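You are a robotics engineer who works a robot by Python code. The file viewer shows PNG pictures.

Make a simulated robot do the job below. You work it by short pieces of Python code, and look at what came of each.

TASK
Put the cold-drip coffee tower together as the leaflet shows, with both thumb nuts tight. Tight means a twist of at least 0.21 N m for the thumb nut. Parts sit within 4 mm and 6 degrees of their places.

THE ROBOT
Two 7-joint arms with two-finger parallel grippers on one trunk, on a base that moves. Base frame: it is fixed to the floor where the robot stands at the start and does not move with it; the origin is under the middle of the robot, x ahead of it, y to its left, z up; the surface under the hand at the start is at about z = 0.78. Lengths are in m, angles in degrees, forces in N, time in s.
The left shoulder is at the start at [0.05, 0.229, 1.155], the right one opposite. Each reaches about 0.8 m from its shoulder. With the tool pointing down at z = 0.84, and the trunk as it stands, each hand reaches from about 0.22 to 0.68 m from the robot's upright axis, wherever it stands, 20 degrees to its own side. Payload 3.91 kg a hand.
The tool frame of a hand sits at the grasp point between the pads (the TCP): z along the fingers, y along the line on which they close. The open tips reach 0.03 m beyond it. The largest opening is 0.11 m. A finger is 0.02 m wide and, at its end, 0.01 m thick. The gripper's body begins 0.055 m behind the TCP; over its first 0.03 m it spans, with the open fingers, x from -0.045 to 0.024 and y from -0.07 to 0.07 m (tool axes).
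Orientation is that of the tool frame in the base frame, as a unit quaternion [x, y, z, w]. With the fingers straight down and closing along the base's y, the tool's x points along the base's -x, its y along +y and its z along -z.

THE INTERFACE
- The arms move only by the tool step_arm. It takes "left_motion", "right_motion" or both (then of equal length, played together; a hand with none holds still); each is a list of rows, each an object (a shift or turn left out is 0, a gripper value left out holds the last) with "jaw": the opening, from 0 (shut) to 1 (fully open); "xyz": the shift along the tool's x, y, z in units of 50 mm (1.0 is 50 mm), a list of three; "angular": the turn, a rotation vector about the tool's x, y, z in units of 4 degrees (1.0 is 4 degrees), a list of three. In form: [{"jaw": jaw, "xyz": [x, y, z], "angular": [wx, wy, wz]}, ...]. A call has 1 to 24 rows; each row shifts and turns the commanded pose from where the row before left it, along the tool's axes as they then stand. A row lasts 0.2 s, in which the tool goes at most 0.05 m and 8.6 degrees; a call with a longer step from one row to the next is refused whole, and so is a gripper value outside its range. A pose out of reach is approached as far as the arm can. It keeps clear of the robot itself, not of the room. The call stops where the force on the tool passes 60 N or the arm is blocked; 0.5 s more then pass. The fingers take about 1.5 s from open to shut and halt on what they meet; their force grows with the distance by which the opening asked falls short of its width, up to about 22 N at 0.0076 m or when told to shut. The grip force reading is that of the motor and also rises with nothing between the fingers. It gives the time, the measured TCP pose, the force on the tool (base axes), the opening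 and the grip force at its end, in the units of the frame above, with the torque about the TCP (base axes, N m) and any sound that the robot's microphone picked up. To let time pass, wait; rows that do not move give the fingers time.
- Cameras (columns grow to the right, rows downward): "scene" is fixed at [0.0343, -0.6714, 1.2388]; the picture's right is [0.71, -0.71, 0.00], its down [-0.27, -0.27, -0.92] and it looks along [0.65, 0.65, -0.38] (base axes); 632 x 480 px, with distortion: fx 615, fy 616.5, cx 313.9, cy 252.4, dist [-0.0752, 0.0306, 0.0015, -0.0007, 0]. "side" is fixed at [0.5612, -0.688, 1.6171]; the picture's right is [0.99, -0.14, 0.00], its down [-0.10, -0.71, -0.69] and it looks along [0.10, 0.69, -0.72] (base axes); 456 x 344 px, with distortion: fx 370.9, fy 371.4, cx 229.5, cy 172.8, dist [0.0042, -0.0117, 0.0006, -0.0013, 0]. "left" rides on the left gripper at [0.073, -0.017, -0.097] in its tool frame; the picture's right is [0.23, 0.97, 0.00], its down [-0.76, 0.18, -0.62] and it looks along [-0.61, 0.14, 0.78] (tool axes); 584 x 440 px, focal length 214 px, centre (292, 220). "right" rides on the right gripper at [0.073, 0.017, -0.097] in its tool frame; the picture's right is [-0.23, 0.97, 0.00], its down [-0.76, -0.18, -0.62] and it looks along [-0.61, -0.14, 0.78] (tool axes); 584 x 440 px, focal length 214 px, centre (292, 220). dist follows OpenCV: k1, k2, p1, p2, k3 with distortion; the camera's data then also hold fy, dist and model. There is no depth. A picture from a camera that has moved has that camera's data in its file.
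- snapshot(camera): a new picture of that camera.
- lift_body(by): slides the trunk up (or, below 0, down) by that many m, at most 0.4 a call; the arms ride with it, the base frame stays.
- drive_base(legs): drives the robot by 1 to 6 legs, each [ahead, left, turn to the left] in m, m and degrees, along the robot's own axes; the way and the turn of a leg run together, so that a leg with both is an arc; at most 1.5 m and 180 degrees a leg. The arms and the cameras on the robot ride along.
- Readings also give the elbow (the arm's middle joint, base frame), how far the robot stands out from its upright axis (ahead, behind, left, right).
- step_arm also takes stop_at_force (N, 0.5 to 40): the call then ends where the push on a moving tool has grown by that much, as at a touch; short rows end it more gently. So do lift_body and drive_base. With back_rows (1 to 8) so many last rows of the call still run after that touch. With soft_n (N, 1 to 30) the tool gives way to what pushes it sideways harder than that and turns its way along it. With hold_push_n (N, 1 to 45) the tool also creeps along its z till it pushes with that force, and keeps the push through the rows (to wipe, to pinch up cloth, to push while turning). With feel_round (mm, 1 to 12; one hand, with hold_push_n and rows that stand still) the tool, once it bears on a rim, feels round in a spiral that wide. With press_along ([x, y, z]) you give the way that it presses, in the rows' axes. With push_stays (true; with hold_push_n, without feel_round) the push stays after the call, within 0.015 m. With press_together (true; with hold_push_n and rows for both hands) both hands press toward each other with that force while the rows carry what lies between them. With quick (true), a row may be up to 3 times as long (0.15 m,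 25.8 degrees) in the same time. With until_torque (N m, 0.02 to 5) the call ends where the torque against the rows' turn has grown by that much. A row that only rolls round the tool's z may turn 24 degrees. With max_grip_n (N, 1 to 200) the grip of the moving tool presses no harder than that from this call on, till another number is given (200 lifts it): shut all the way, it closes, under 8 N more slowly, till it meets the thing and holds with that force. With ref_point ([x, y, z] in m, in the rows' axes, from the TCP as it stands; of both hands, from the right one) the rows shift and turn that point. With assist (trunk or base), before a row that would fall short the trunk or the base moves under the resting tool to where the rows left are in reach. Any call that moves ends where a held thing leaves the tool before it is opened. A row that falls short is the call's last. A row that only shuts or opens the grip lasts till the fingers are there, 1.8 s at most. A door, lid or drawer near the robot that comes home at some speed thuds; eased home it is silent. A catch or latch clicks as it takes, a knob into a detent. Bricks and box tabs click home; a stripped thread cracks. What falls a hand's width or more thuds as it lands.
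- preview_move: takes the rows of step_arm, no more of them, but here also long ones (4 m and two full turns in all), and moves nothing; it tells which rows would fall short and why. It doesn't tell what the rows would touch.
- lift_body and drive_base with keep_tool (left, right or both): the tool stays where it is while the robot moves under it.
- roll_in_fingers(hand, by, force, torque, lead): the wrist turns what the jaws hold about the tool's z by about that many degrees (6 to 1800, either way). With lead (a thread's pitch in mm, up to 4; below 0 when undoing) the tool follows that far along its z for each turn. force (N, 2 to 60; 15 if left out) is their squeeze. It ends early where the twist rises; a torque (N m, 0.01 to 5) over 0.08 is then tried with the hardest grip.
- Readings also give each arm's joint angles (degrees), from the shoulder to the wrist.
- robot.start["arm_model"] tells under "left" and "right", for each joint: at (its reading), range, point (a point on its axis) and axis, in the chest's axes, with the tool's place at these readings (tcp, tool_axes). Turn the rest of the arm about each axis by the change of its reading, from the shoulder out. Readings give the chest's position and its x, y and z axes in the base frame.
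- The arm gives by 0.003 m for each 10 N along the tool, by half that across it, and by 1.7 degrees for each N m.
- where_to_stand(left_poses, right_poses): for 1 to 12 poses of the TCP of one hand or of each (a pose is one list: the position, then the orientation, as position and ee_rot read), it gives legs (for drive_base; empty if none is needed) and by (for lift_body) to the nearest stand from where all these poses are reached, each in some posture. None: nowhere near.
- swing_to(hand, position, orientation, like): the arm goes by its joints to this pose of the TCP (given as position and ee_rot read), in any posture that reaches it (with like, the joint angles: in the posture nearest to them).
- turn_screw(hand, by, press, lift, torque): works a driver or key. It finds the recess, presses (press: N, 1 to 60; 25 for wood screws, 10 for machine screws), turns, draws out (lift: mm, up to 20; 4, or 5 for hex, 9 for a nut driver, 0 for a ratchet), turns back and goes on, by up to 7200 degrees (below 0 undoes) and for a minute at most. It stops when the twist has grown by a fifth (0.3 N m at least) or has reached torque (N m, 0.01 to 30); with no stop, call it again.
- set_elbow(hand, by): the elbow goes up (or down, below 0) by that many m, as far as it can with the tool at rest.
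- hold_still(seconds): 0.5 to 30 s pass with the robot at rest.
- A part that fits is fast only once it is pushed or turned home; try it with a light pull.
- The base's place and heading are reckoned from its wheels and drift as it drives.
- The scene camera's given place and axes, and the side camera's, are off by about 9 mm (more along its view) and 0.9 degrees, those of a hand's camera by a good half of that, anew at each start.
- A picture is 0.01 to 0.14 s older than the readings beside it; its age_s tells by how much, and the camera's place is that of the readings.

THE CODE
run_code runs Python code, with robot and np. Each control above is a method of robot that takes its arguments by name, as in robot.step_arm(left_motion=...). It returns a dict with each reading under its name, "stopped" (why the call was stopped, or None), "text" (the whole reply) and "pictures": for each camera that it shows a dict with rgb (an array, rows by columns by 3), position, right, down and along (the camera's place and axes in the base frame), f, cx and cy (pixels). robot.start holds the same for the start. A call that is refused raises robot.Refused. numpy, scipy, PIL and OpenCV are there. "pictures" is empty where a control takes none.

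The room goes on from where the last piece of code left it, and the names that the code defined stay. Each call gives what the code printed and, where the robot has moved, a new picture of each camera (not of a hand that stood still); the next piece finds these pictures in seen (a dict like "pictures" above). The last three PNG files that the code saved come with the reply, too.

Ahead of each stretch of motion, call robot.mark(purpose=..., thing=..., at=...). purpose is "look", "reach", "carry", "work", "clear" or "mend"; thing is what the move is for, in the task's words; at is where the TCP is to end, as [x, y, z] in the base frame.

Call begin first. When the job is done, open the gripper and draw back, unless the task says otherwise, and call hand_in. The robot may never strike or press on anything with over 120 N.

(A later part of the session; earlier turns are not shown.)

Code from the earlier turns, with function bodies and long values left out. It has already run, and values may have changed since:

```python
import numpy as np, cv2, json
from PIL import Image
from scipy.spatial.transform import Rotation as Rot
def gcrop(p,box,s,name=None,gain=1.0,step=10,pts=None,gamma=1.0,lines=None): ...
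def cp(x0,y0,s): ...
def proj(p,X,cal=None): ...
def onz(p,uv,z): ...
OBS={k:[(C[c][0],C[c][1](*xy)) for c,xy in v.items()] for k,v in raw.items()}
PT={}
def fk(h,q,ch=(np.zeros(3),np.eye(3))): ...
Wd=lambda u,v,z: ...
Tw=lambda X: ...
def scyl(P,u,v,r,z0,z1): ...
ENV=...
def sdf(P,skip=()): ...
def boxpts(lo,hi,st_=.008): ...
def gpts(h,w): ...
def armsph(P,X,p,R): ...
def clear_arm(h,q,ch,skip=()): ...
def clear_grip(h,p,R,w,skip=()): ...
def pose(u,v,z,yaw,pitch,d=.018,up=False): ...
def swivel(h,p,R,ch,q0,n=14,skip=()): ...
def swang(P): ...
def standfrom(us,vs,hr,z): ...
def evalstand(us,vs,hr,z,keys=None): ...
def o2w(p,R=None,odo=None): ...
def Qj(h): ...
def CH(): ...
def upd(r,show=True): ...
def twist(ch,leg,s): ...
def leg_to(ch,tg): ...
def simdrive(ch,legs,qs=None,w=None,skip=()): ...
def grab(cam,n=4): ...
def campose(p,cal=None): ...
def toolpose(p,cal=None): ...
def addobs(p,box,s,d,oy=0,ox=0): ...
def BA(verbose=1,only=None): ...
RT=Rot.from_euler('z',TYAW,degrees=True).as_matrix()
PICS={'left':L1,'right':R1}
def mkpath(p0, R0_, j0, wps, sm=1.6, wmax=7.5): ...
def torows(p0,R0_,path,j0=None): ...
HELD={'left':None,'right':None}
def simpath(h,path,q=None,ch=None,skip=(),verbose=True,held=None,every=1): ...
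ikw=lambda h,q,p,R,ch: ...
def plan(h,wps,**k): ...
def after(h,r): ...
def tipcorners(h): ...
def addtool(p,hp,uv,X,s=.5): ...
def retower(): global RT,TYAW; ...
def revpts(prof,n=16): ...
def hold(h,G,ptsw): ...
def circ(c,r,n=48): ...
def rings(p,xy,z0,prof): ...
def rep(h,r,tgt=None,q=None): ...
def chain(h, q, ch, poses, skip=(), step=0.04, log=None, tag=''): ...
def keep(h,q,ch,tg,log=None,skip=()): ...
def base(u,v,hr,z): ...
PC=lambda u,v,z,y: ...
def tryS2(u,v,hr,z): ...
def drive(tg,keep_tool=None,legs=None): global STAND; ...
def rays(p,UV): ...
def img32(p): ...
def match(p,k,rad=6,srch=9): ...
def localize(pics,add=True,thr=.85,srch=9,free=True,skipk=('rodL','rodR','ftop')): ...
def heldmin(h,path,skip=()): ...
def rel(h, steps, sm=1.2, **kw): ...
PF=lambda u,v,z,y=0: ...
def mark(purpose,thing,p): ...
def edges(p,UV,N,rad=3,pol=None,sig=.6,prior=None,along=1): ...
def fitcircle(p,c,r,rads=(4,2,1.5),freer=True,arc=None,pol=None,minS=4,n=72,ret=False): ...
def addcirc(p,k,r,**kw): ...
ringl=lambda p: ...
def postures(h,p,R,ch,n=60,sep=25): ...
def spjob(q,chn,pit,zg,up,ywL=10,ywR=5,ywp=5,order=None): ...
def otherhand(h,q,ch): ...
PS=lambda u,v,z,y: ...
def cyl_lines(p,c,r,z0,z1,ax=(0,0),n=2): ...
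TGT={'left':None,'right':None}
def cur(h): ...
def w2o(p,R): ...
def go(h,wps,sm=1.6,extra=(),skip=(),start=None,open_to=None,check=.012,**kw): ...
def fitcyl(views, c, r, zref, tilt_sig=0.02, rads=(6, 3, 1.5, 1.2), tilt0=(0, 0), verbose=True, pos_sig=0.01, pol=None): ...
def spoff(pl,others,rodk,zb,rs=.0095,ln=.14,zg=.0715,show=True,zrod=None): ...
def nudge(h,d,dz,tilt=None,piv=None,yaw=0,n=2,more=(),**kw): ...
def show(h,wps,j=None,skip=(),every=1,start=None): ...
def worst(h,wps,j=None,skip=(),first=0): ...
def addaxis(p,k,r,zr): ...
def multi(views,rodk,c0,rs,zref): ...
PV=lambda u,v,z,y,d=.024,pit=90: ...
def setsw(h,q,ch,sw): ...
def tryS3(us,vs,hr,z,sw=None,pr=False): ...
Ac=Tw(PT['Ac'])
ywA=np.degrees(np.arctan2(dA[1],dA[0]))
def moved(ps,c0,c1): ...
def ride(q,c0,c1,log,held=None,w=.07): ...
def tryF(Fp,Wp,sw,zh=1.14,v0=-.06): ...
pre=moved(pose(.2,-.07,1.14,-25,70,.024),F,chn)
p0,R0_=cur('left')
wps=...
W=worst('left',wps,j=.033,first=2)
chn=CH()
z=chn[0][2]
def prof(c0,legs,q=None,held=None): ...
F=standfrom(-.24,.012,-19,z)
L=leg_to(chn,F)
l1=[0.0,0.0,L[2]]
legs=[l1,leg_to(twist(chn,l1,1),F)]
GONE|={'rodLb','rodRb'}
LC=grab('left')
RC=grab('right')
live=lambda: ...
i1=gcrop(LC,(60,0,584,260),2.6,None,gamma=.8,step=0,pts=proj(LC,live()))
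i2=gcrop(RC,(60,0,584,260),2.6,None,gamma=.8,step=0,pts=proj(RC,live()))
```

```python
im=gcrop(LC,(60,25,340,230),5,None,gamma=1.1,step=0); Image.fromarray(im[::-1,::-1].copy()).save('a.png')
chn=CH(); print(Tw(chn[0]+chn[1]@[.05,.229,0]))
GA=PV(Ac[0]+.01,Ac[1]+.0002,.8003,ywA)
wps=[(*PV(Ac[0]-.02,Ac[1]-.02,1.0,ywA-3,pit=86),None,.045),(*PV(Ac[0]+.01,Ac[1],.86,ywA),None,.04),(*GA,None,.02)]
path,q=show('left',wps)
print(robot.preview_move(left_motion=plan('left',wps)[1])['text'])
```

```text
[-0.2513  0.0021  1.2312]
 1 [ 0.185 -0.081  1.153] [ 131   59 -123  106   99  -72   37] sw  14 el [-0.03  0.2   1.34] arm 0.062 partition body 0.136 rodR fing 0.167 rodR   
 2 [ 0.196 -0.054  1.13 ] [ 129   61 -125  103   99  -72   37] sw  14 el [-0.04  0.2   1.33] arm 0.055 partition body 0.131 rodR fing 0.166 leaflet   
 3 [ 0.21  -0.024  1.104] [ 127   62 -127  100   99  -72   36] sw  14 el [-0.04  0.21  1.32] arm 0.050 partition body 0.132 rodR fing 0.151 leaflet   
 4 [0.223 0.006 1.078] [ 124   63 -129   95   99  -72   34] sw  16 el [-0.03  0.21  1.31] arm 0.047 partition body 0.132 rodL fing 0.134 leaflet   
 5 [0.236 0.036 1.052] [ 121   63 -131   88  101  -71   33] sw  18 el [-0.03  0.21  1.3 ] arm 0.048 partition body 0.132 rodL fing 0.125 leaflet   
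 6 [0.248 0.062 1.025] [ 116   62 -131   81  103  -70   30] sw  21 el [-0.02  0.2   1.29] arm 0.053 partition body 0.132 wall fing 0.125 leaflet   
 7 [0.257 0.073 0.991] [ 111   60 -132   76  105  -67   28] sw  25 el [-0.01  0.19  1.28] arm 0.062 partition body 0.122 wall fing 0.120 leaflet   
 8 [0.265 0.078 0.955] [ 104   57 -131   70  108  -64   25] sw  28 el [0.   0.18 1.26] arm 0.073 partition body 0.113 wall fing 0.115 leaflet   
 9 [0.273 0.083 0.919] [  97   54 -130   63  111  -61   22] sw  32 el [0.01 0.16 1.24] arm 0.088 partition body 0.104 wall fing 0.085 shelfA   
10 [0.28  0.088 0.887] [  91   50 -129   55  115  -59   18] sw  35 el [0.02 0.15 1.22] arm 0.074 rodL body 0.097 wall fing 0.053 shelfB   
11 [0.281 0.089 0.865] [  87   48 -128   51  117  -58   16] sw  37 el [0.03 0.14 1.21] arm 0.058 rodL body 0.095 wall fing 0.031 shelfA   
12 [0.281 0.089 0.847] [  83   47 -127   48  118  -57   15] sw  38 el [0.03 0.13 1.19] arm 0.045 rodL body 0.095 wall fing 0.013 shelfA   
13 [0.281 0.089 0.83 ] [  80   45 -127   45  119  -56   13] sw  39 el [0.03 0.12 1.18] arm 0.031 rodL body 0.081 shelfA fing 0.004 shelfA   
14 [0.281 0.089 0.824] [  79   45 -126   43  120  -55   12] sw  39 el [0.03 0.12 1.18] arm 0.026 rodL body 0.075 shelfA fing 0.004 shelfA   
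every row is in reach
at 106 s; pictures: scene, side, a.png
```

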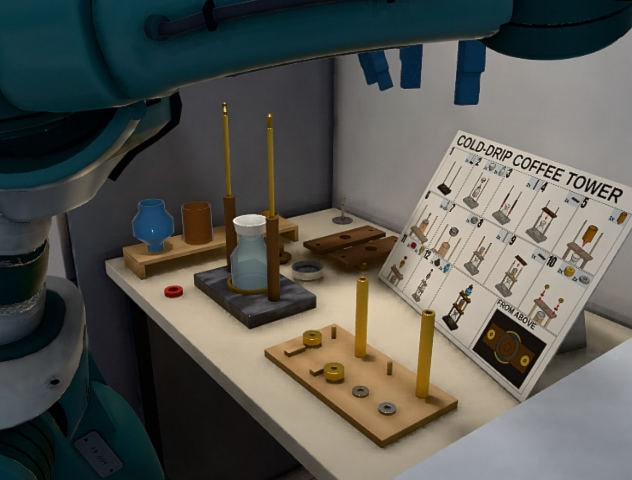

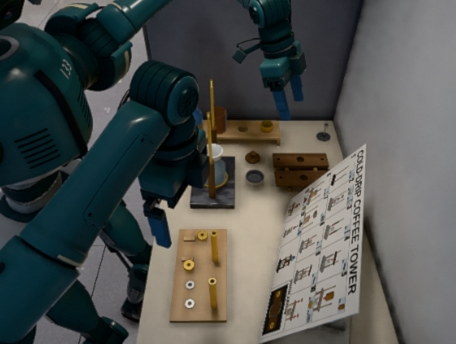

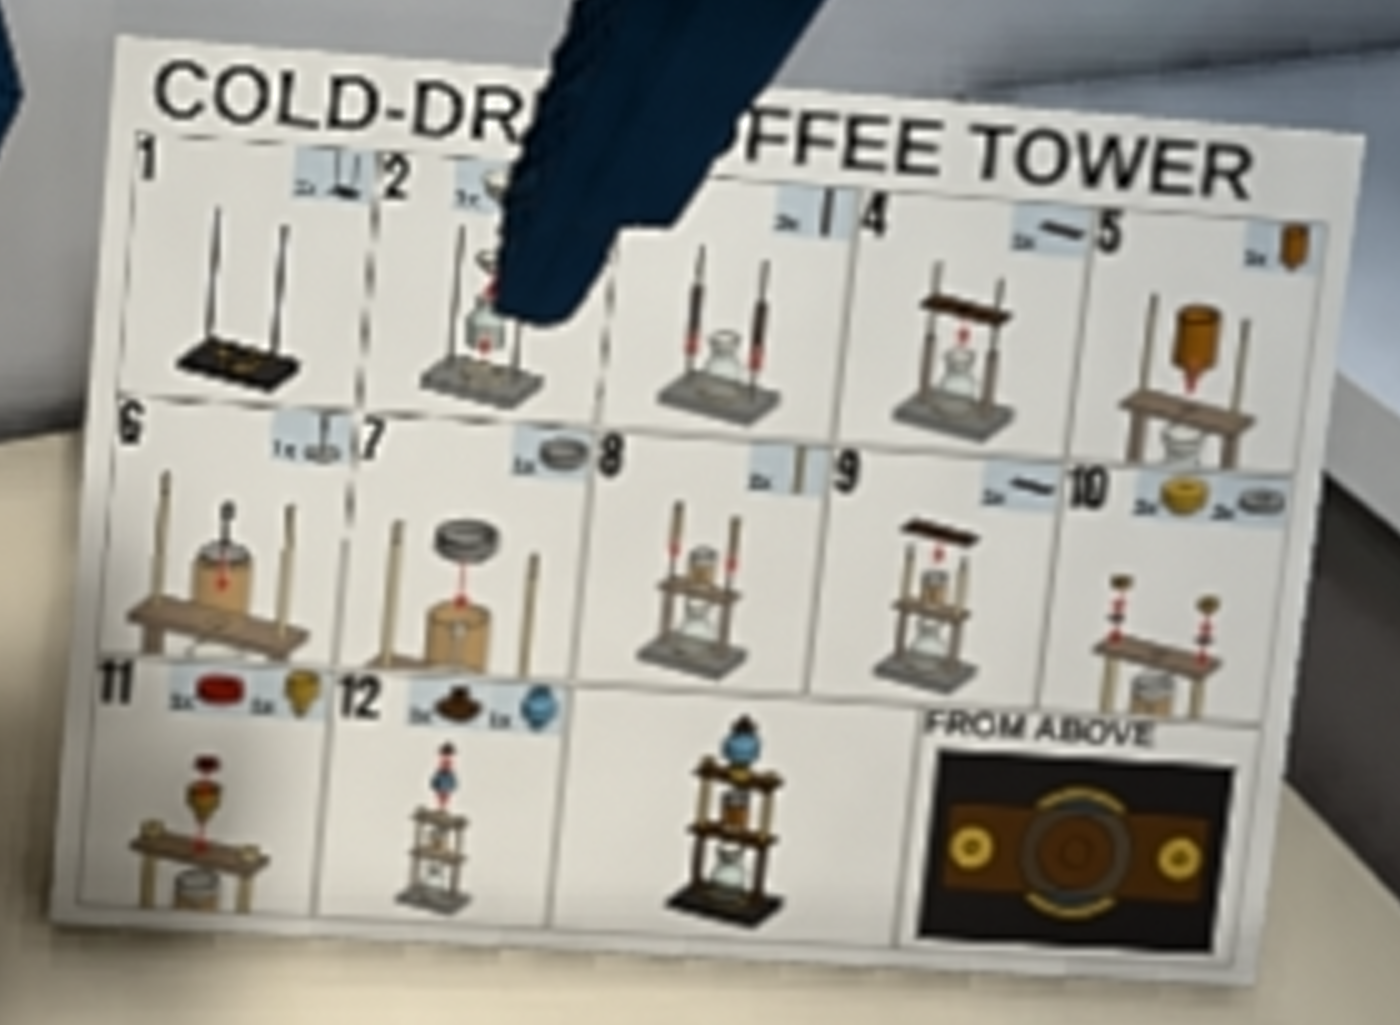

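```python
wps=[(*PV(Ac[0]-.02,Ac[1]-.02,1.0,ywA-3,pit=86),None,.045),(*PV(Ac[0]+.01,Ac[1],.87,ywA),None,.04),(*PV(Ac[0]+.01,Ac[1],.835,ywA),None,.025)]
r=go('left',wps)
LD=grab('left'); PICS['left']=LD
ls=[]
for k,rr in(('A1',.005),('Ac',.012),('B1',.005),('Bc',.012),('A2',.005),('B2',.005)):
    cc,rr=fitcircle(LD,PT[k],rr,rads=(5,3,1.5)); ls.append(proj(LD,circ(cc,rr))); globals()['c'+k]=cc
gcrop(LD,(60,0,460,280),3.4,'a.png',gamma=.7,step=0,lines=ls);
```

```text
stopped: None | t 109.4 | at [0.2817 0.0885 0.8583] miss [ 0.2  0.  -0.7] deg [-0.09 -0.03  0.23]
 q [  82.9   49.  -121.1   49.7  111.9  -59.7   16.6] sim [  86.   48. -128.   50.  117.  -58.   16.] sw 32 clear 0.047 rodL chest z 1.2292
 F [-0.5  0.   0.7] T [-0.01  0.02  0.  ] w 0.0701 gf 0.0 {'stops so far': 1}
  circle [0.2017 0.0864 0.8041] moved mm [-0.4 -0.4] r 0.0048 inl 55/72
  circle [0.2717 0.0881 0.8042] moved mm [ 0.3 -0.3] r 0.0124 inl 67/72
  circle [0.2039 0.0064 0.8042] moved mm [ 0.2 -0.3] r 0.0049 inl 41/72
  circle [0.2738 0.0083 0.8044] moved mm [ 0.5 -0. ] r 0.0124 inl 68/72
  circle [0.3421 0.09   0.8042] moved mm [0.3 0.8] r 0.0044 inl 72/72
  circle [0.3478 0.0191 0.8041] moved mm [4.8 9.7] r 0.0159 inl 12/72
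at 109 s; pictures: scene, left, side, a.png
```

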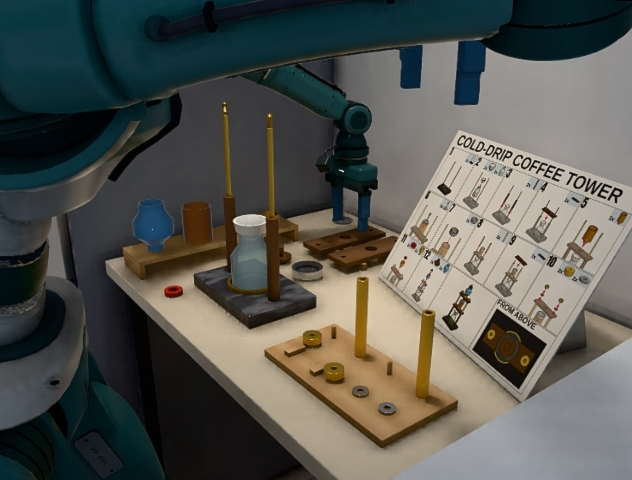

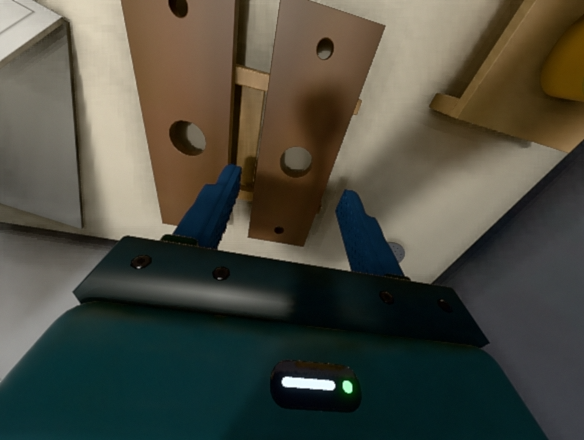

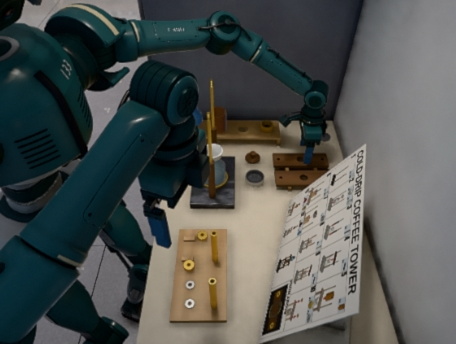

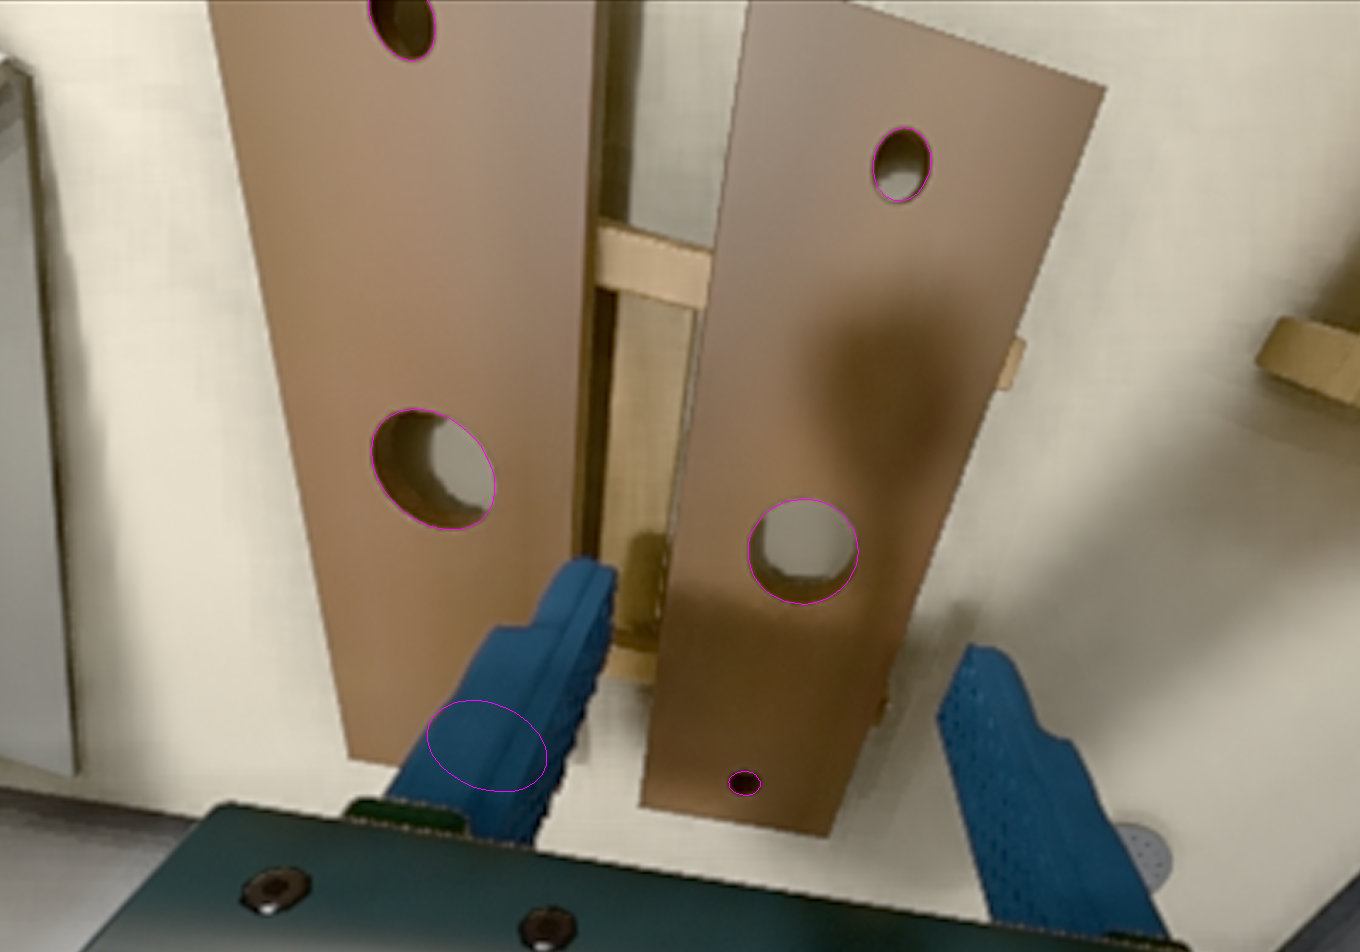

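```python
f=cp(60,0,3.4); cs_=[Tw(onz(LD,f(*q),.8042)) for q in[(1105,88),(828,837),(640,805),(748,3),(596,3),(578,500)]]; print(np.array(cs_))
Am=Tw(cAc); ywA=1.3
GA=PV(Am[0]+.0100,Am[1]+.0002+.0003,.8003,ywA)
r=go('left',[(*GA,.067,.012)],extra=[{'jaw':0.0}],skip=('shelfA',))
LE=grab('left'); PICS['left']=LE; ls=[]
for k,rr in(('A1',.005),('Ac',.0124),('A2',.005)):
    cc,rr=fitcircle(LE,globals()['c'+k],rr,rads=(4,3,1.5)); ls.append(proj(LE,circ(cc,rr))); globals()['g'+k]=cc
t,R=toolpose(LE); print([R.T@(c-t) for c in(gA1,gAc,gA2)])
gcrop(LE,(120,0,460,280),3.4,'a.png',gamma=.7,step=0,lines=ls);
```

```text
[[0.1847 0.1143 0.8042]
 [0.3566 0.119  0.8042]
 [0.3581 0.0624 0.8042]
 [0.1894 0.0574 0.8042]
 [0.1951 0.0351 0.8042]
 [0.2722 0.0382 0.8042]]
stopped: None | t 111.6 | at [0.2808 0.0886 0.8248] miss [-1.  -0.   0.5] deg [-0.05  0.12 -0.15]
 q [  76.8   45.9 -118.7   43.4  113.5  -57.7   13.6] sim [  77.   46. -120.   43.  114.  -57.   14.] sw 33 clear 0.022 rodL chest z 1.2292
 F [ 0.1  0.3 -0.7] T [-0.02  0.01  0.01] w 0.0571 gf 21.7 {'stops so far': 1}
  circle [0.2011 0.0868 0.8041] moved mm [-0.6  0.4] r 0.0049 inl 60/72
  circle [0.2713 0.0878 0.8042] moved mm [-0.4 -0.3] r 0.0124 inl 62/72
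  circle [0.3407 0.0888 0.8042] moved mm [-1.4 -1.2] r 0.0040 inl 49/72
[array([ 0.0795, -0.0001,  0.021 ]), array([ 0.0092, -0.0004,  0.0208]), array([-0.0601, -0.0007,  0.0207])]
at 112 s; pictures: scene, left, side, a.png
```

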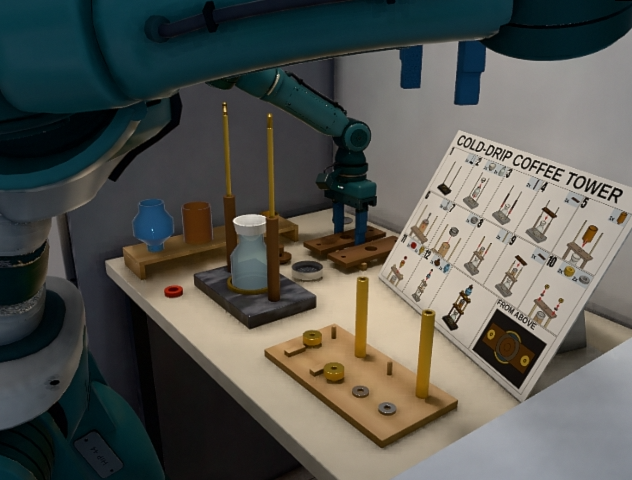

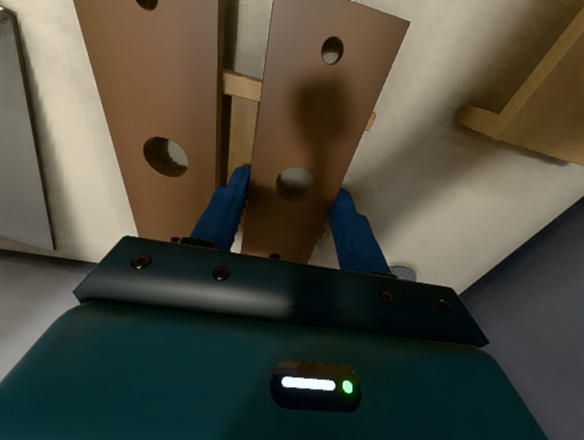

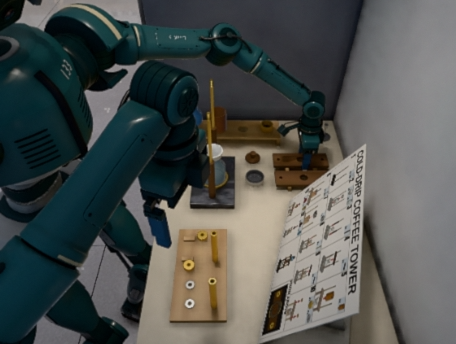

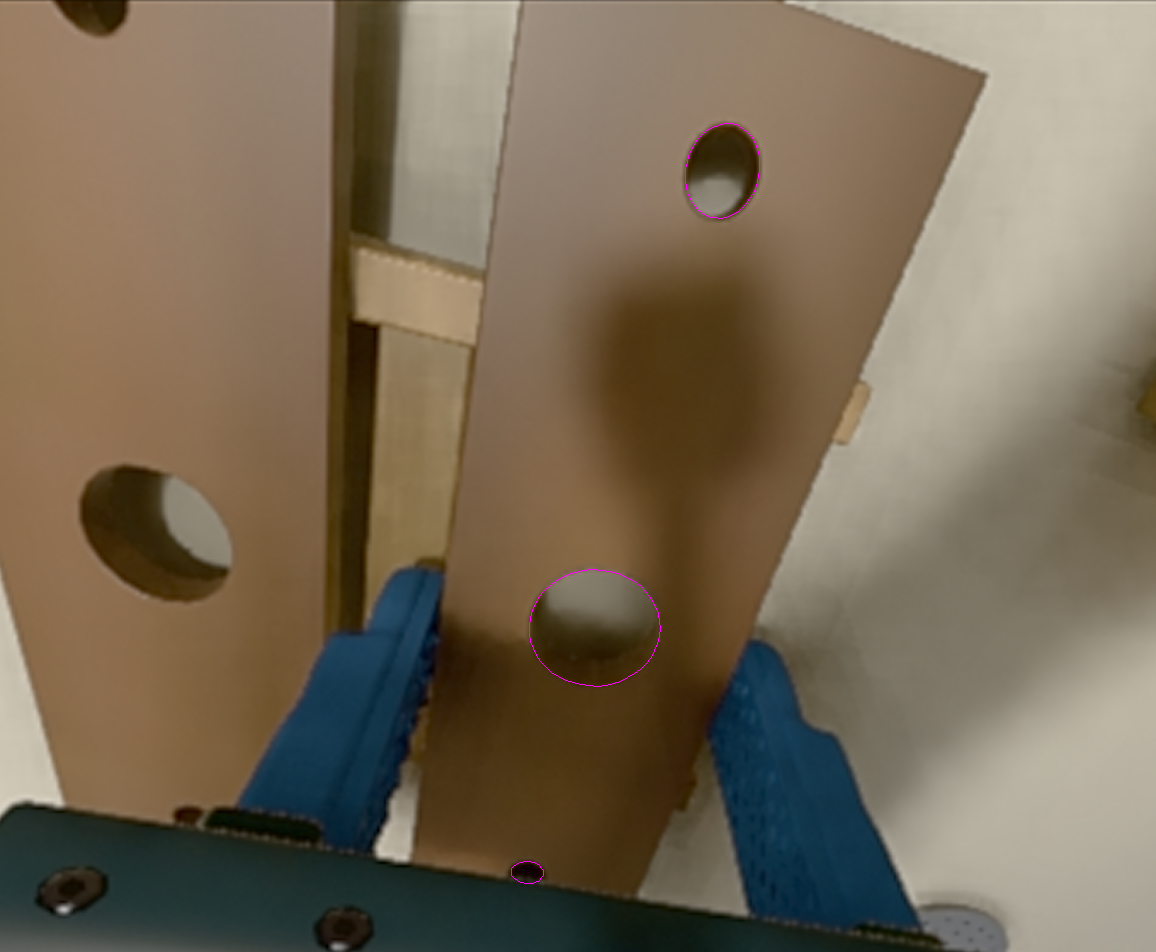

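```python
ENV.pop('shelfA'); GONE|={'A1','Ac','A2'}
HELD['left']=boxpts((.0093-.087,-.029,.021),(.0093+.087,.029,.029),.01)
wps=[(*PV(Am[0]+.01,Am[1],.85,ywA),None,.02),(*PV(.25,.07,1.0,-22),None,.045),(*PV(.2,.035,1.14,-60),None,.045)]
W=worst('left',wps,first=2); path,_=plan('left',wps); qe,_=simpath('left',path,verbose=False)
chn=CH(); Wk=standfrom(-.40,-.05,-10,chn[0][2]); prof(chn,[leg_to(chn,Wk)],qe,HELD['left'])
if W['arm']>.015 and W['held']>.015 and W['joint']>3:
    mark('carry','lower shelf',PV(0,-.0093,.949,-90)[0]); r=go('left',wps)
    prof(CH(),[leg_to(CH(),Wk)],None,HELD['left'])
```

```text
13 rows {'arm': (0.026, 'rodL', 1), 'body': (0.081, 'shelfB', 1), 'joint': (17.14, 'j6', 13), 'ik': (-0.0, '', 13), 'other': (0.343, '', 1), 'fing': (0.035, 'shelfB', 3), 'held': (0.04, 'shelfB', 3)} end q [ 124   64 -114   87  104  -98  -20]
[[-0.0932, -0.0954, 9.37]] arm [50, 52, 55, 58, 63, 68] hand [106, 83, 63, 46, 35, 33] elbow [-0.224  0.193  1.308] tcp [0.04  0.057 1.164]
stopped: None | t 114.6 | at [0.1989 0.0349 1.1642] miss [-1.1 -0.1  0.2] deg [-0.09 -0.12  0.11]
 q [ 123.8   64.2 -113.8   87.7  103.8  -97.5  -19.1] sim [ 124.   64. -114.   87.  104.  -98.  -20.] sw 4 clear 0.048 partition chest z 1.2316
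 F [ 0.4 -0.4 -1.2] T [-0.01 -0.   -0.01] w 0.0571 gf 22.1 {'stops so far': 1}
[[-0.0936, -0.0964, 9.37]] arm [48, 50, 53, 57, 61, 67] hand [105, 82, 62, 45, 34, 32] elbow [-0.225  0.194  1.309] tcp [0.039 0.056 1.164]
at 115 s; pictures: scene, left, side
```

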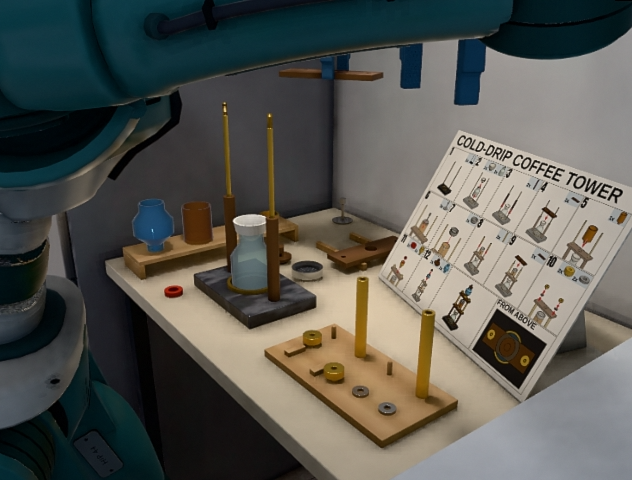

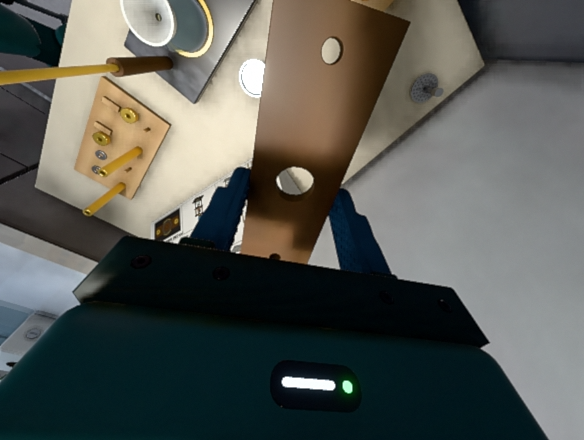

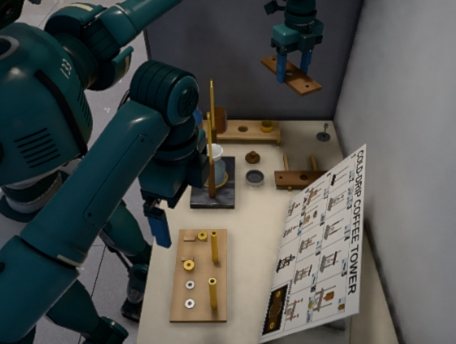

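```python
r=drive(Wk); TGT['left']=None
LF_=grab('left'); RF=grab('right'); PICS.update(left=LF_,right=RF)
M=localize([LF_,RF])
i1=gcrop(LF_,(60,0,584,260),2.6,None,gamma=.8,step=0,pts=proj(LF_,live())); i2=gcrop(RF,(60,0,584,260),2.6,None,gamma=.8,step=0,pts=proj(RF,live())); Image.fromarray(np.vstack([i1,i2])).save('a.png')
```

```text
legs [[-0.0936, -0.0964, 9.37]]
stopped: None base [-0.4902 -0.2676  1.2311] hr -10.2 {'stops so far': 1}
  left [0.0405 0.0542 1.1637] [ 123.8   64.2 -113.8   87.7  103.7  -97.4  -19.1] clear 0.069 partition w 0.0571
  right [-0.1024 -0.4219  1.1985] [  97.5   26.7  -70.   101.4  -78.1  111.3 -101.8] clear 0.155 self w 0.1099
rejected [('tBR', [1.8, 0.5]), ('bFR', [-2.8, -2.0]), ('bFR', [6.4, -4.7])]
used 19 ['tFL', 'tFR', 'tBL', 'bBR', 'TBL', 'fdisc', 'bs1', 'bs2', 'nut1', 'nut2', 'w1', 'w2', 'tFR', 'tBR', 'tBL', 'bBR', 'B1', 'Bc', 'B2'] rms 0.45 shift at tower mm [-1.9  2.3  0. ] deg 0.23 pic err [array([-0.4, -0.3,  0.2]), array([0.4, 0.3, 0. ])]
at 116 s; pictures: scene, right, left, side, a.png
```

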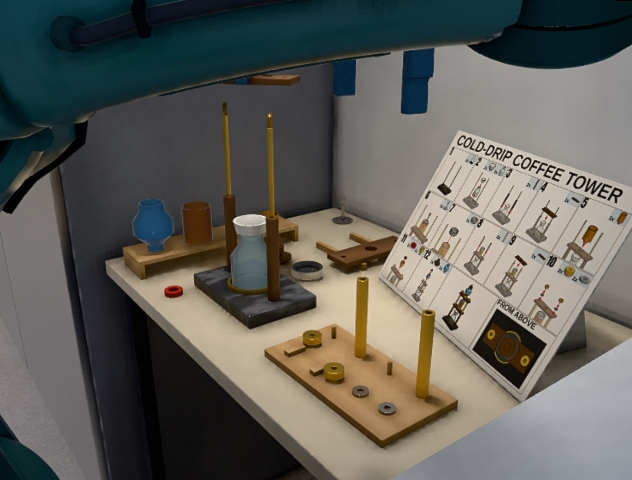

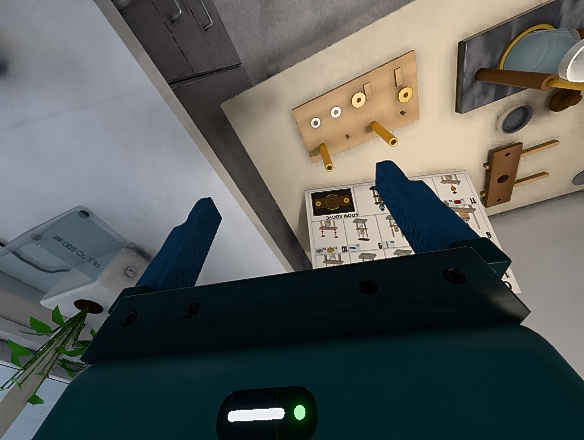

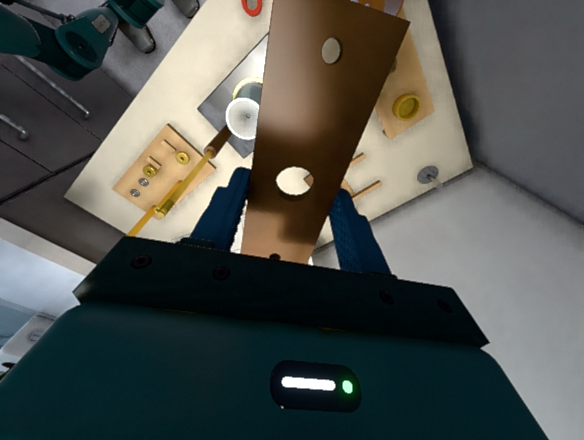

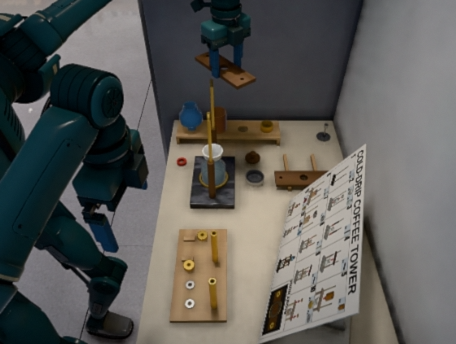

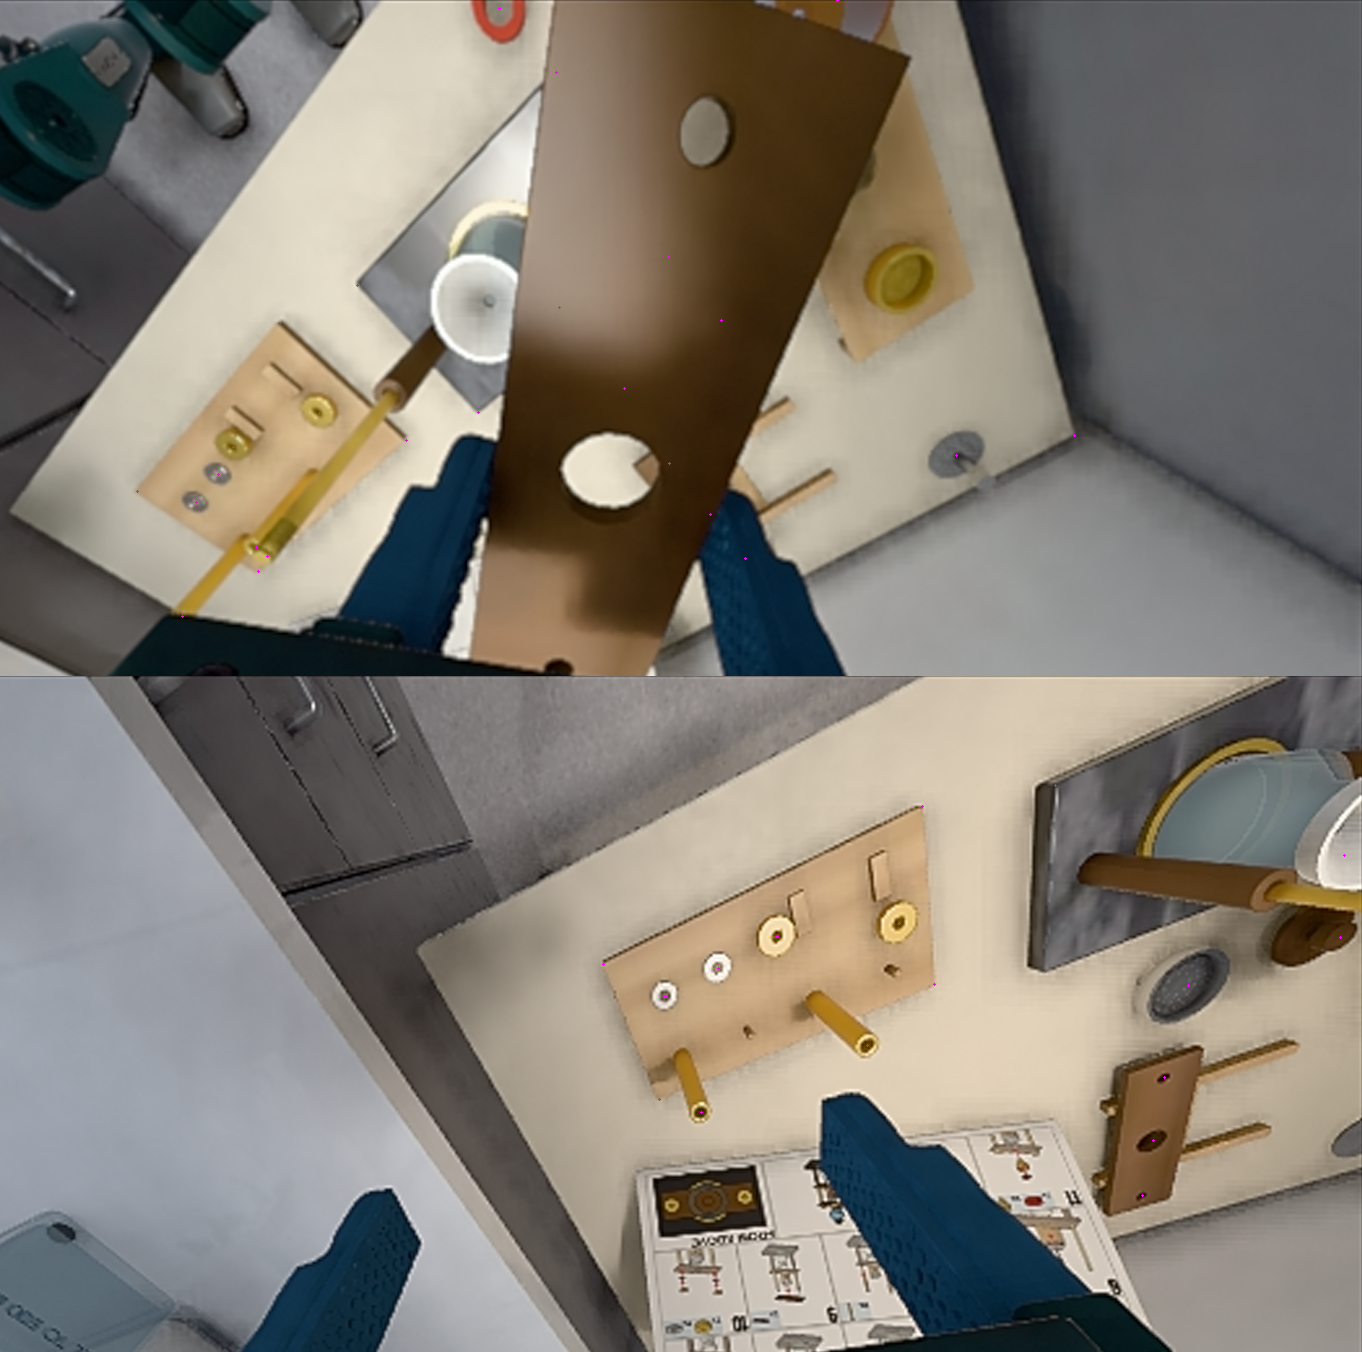

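```python
SH=dict(hL=np.array([.0795,-.0001,.021]),hR=np.array([-.0607,-.0007,.021]),n=np.array([0,0,-1.]))
def shelfpose(zb,roll=0,du=0,dv=0,yaw=0):
    ex=SH['hL']-SH['hR']; ex/=np.linalg.norm(ex); n=SH['n']-ex*(ex@SH['n']); n/=np.linalg.norm(n); A_=np.array([ex,np.cross(n,ex),n]).T
    Rw=RT@Rot.from_euler('z',yaw,degrees=True).as_matrix()@Rot.from_euler('y',-roll,degrees=True).as_matrix()@np.array([[0,1,0],[-1,0,0],[0,0,1.]]).T
    R=Rw@A_.T; c=.5*(SH['hL']+SH['hR'])-n*.004
    return Wd(du,dv,zb+.004)-R@c,R
wps=[(*shelfpose(1.122),None,.03),(*shelfpose(1.105),None,.008)]
W=worst('left',wps)
r=go('left',wps)
LG=grab('left'); PICS['left']=LG; SG=grab('scene',8); DG=grab('side',8)
def shelf_lines(c,R):  # c centre of top face, R columns: along, across, up
    P=np.array([[s*.087,t*.0288,0] for s,t in((1,1),(1,-1),(-1,-1),(-1,1),(1,1))])
    return [P@R.T+c,(P-[0,0,.008])@R.T+c]+[circ([x,0,0],rr)@R.T+c for x,rr in((.0702,.005),(-.0702,.005),(0,.0124))]
Rw=RT@np.array([[0,1,0],[-1,0,0],[0,0,1.]]).T; SL=shelf_lines(Wd(0,0,1.113),Rw)
i1=gcrop(SG,(195,80,305,135),12,None,gamma=.7,step=0,lines=[proj(SG,X) for X in SL]); i2=gcrop(SG,(195,80,305,135),12,None,gamma=.7,step=0); Image.fromarray(np.vstack([i1,i2])).save('a.png')
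i1=gcrop(DG,(185,60,235,130),12,None,gamma=.7,step=0,lines=[proj(DG,X) for X in SL]); i2=gcrop(DG,(185,60,235,130),12,None,gamma=.7,step=0); Image.fromarray(np.hstack([i1,i2])).save('b.png')
gcrop(LG,(305,20,360,85),14,'c.png',gamma=.6,step=0,lines=[proj(LG,circ(PT['rodL'],.0035))]);
```

```text
9 rows {'arm': (0.068, 'partition', 3), 'body': (0.09, 'rodR', 9), 'fing': (0.039, 'rodL', 1), 'joint': (17.707, 'j6', 1), 'ik': (-0.0, '', 9), 'other': (0.28, '', 7), 'held': (0.003, 'rodL', 9)} end q [ 121   64 -112  102  104  -93  -44]
stopped: None | t 118.6 | at [-0.0003 -0.0084  1.1339] miss [-0.7  1.  -0.1] deg [ 0.    0.3  -0.09]
 q [ 120.4   64.1 -111.5  102.1  104.   -93.5  -44. ] sim [ 121.   64. -112.  102.  104.  -93.  -44.] sw 6 clear 0.068 partition chest z 1.2297
 F [ 0.1  0.  -1.3] T [-0.01 -0.    0.  ] w 0.0571 gf 21.6 {'stops so far': 1}
at 119 s; pictures: scene, left, side, a.png, b.png, c.png
```

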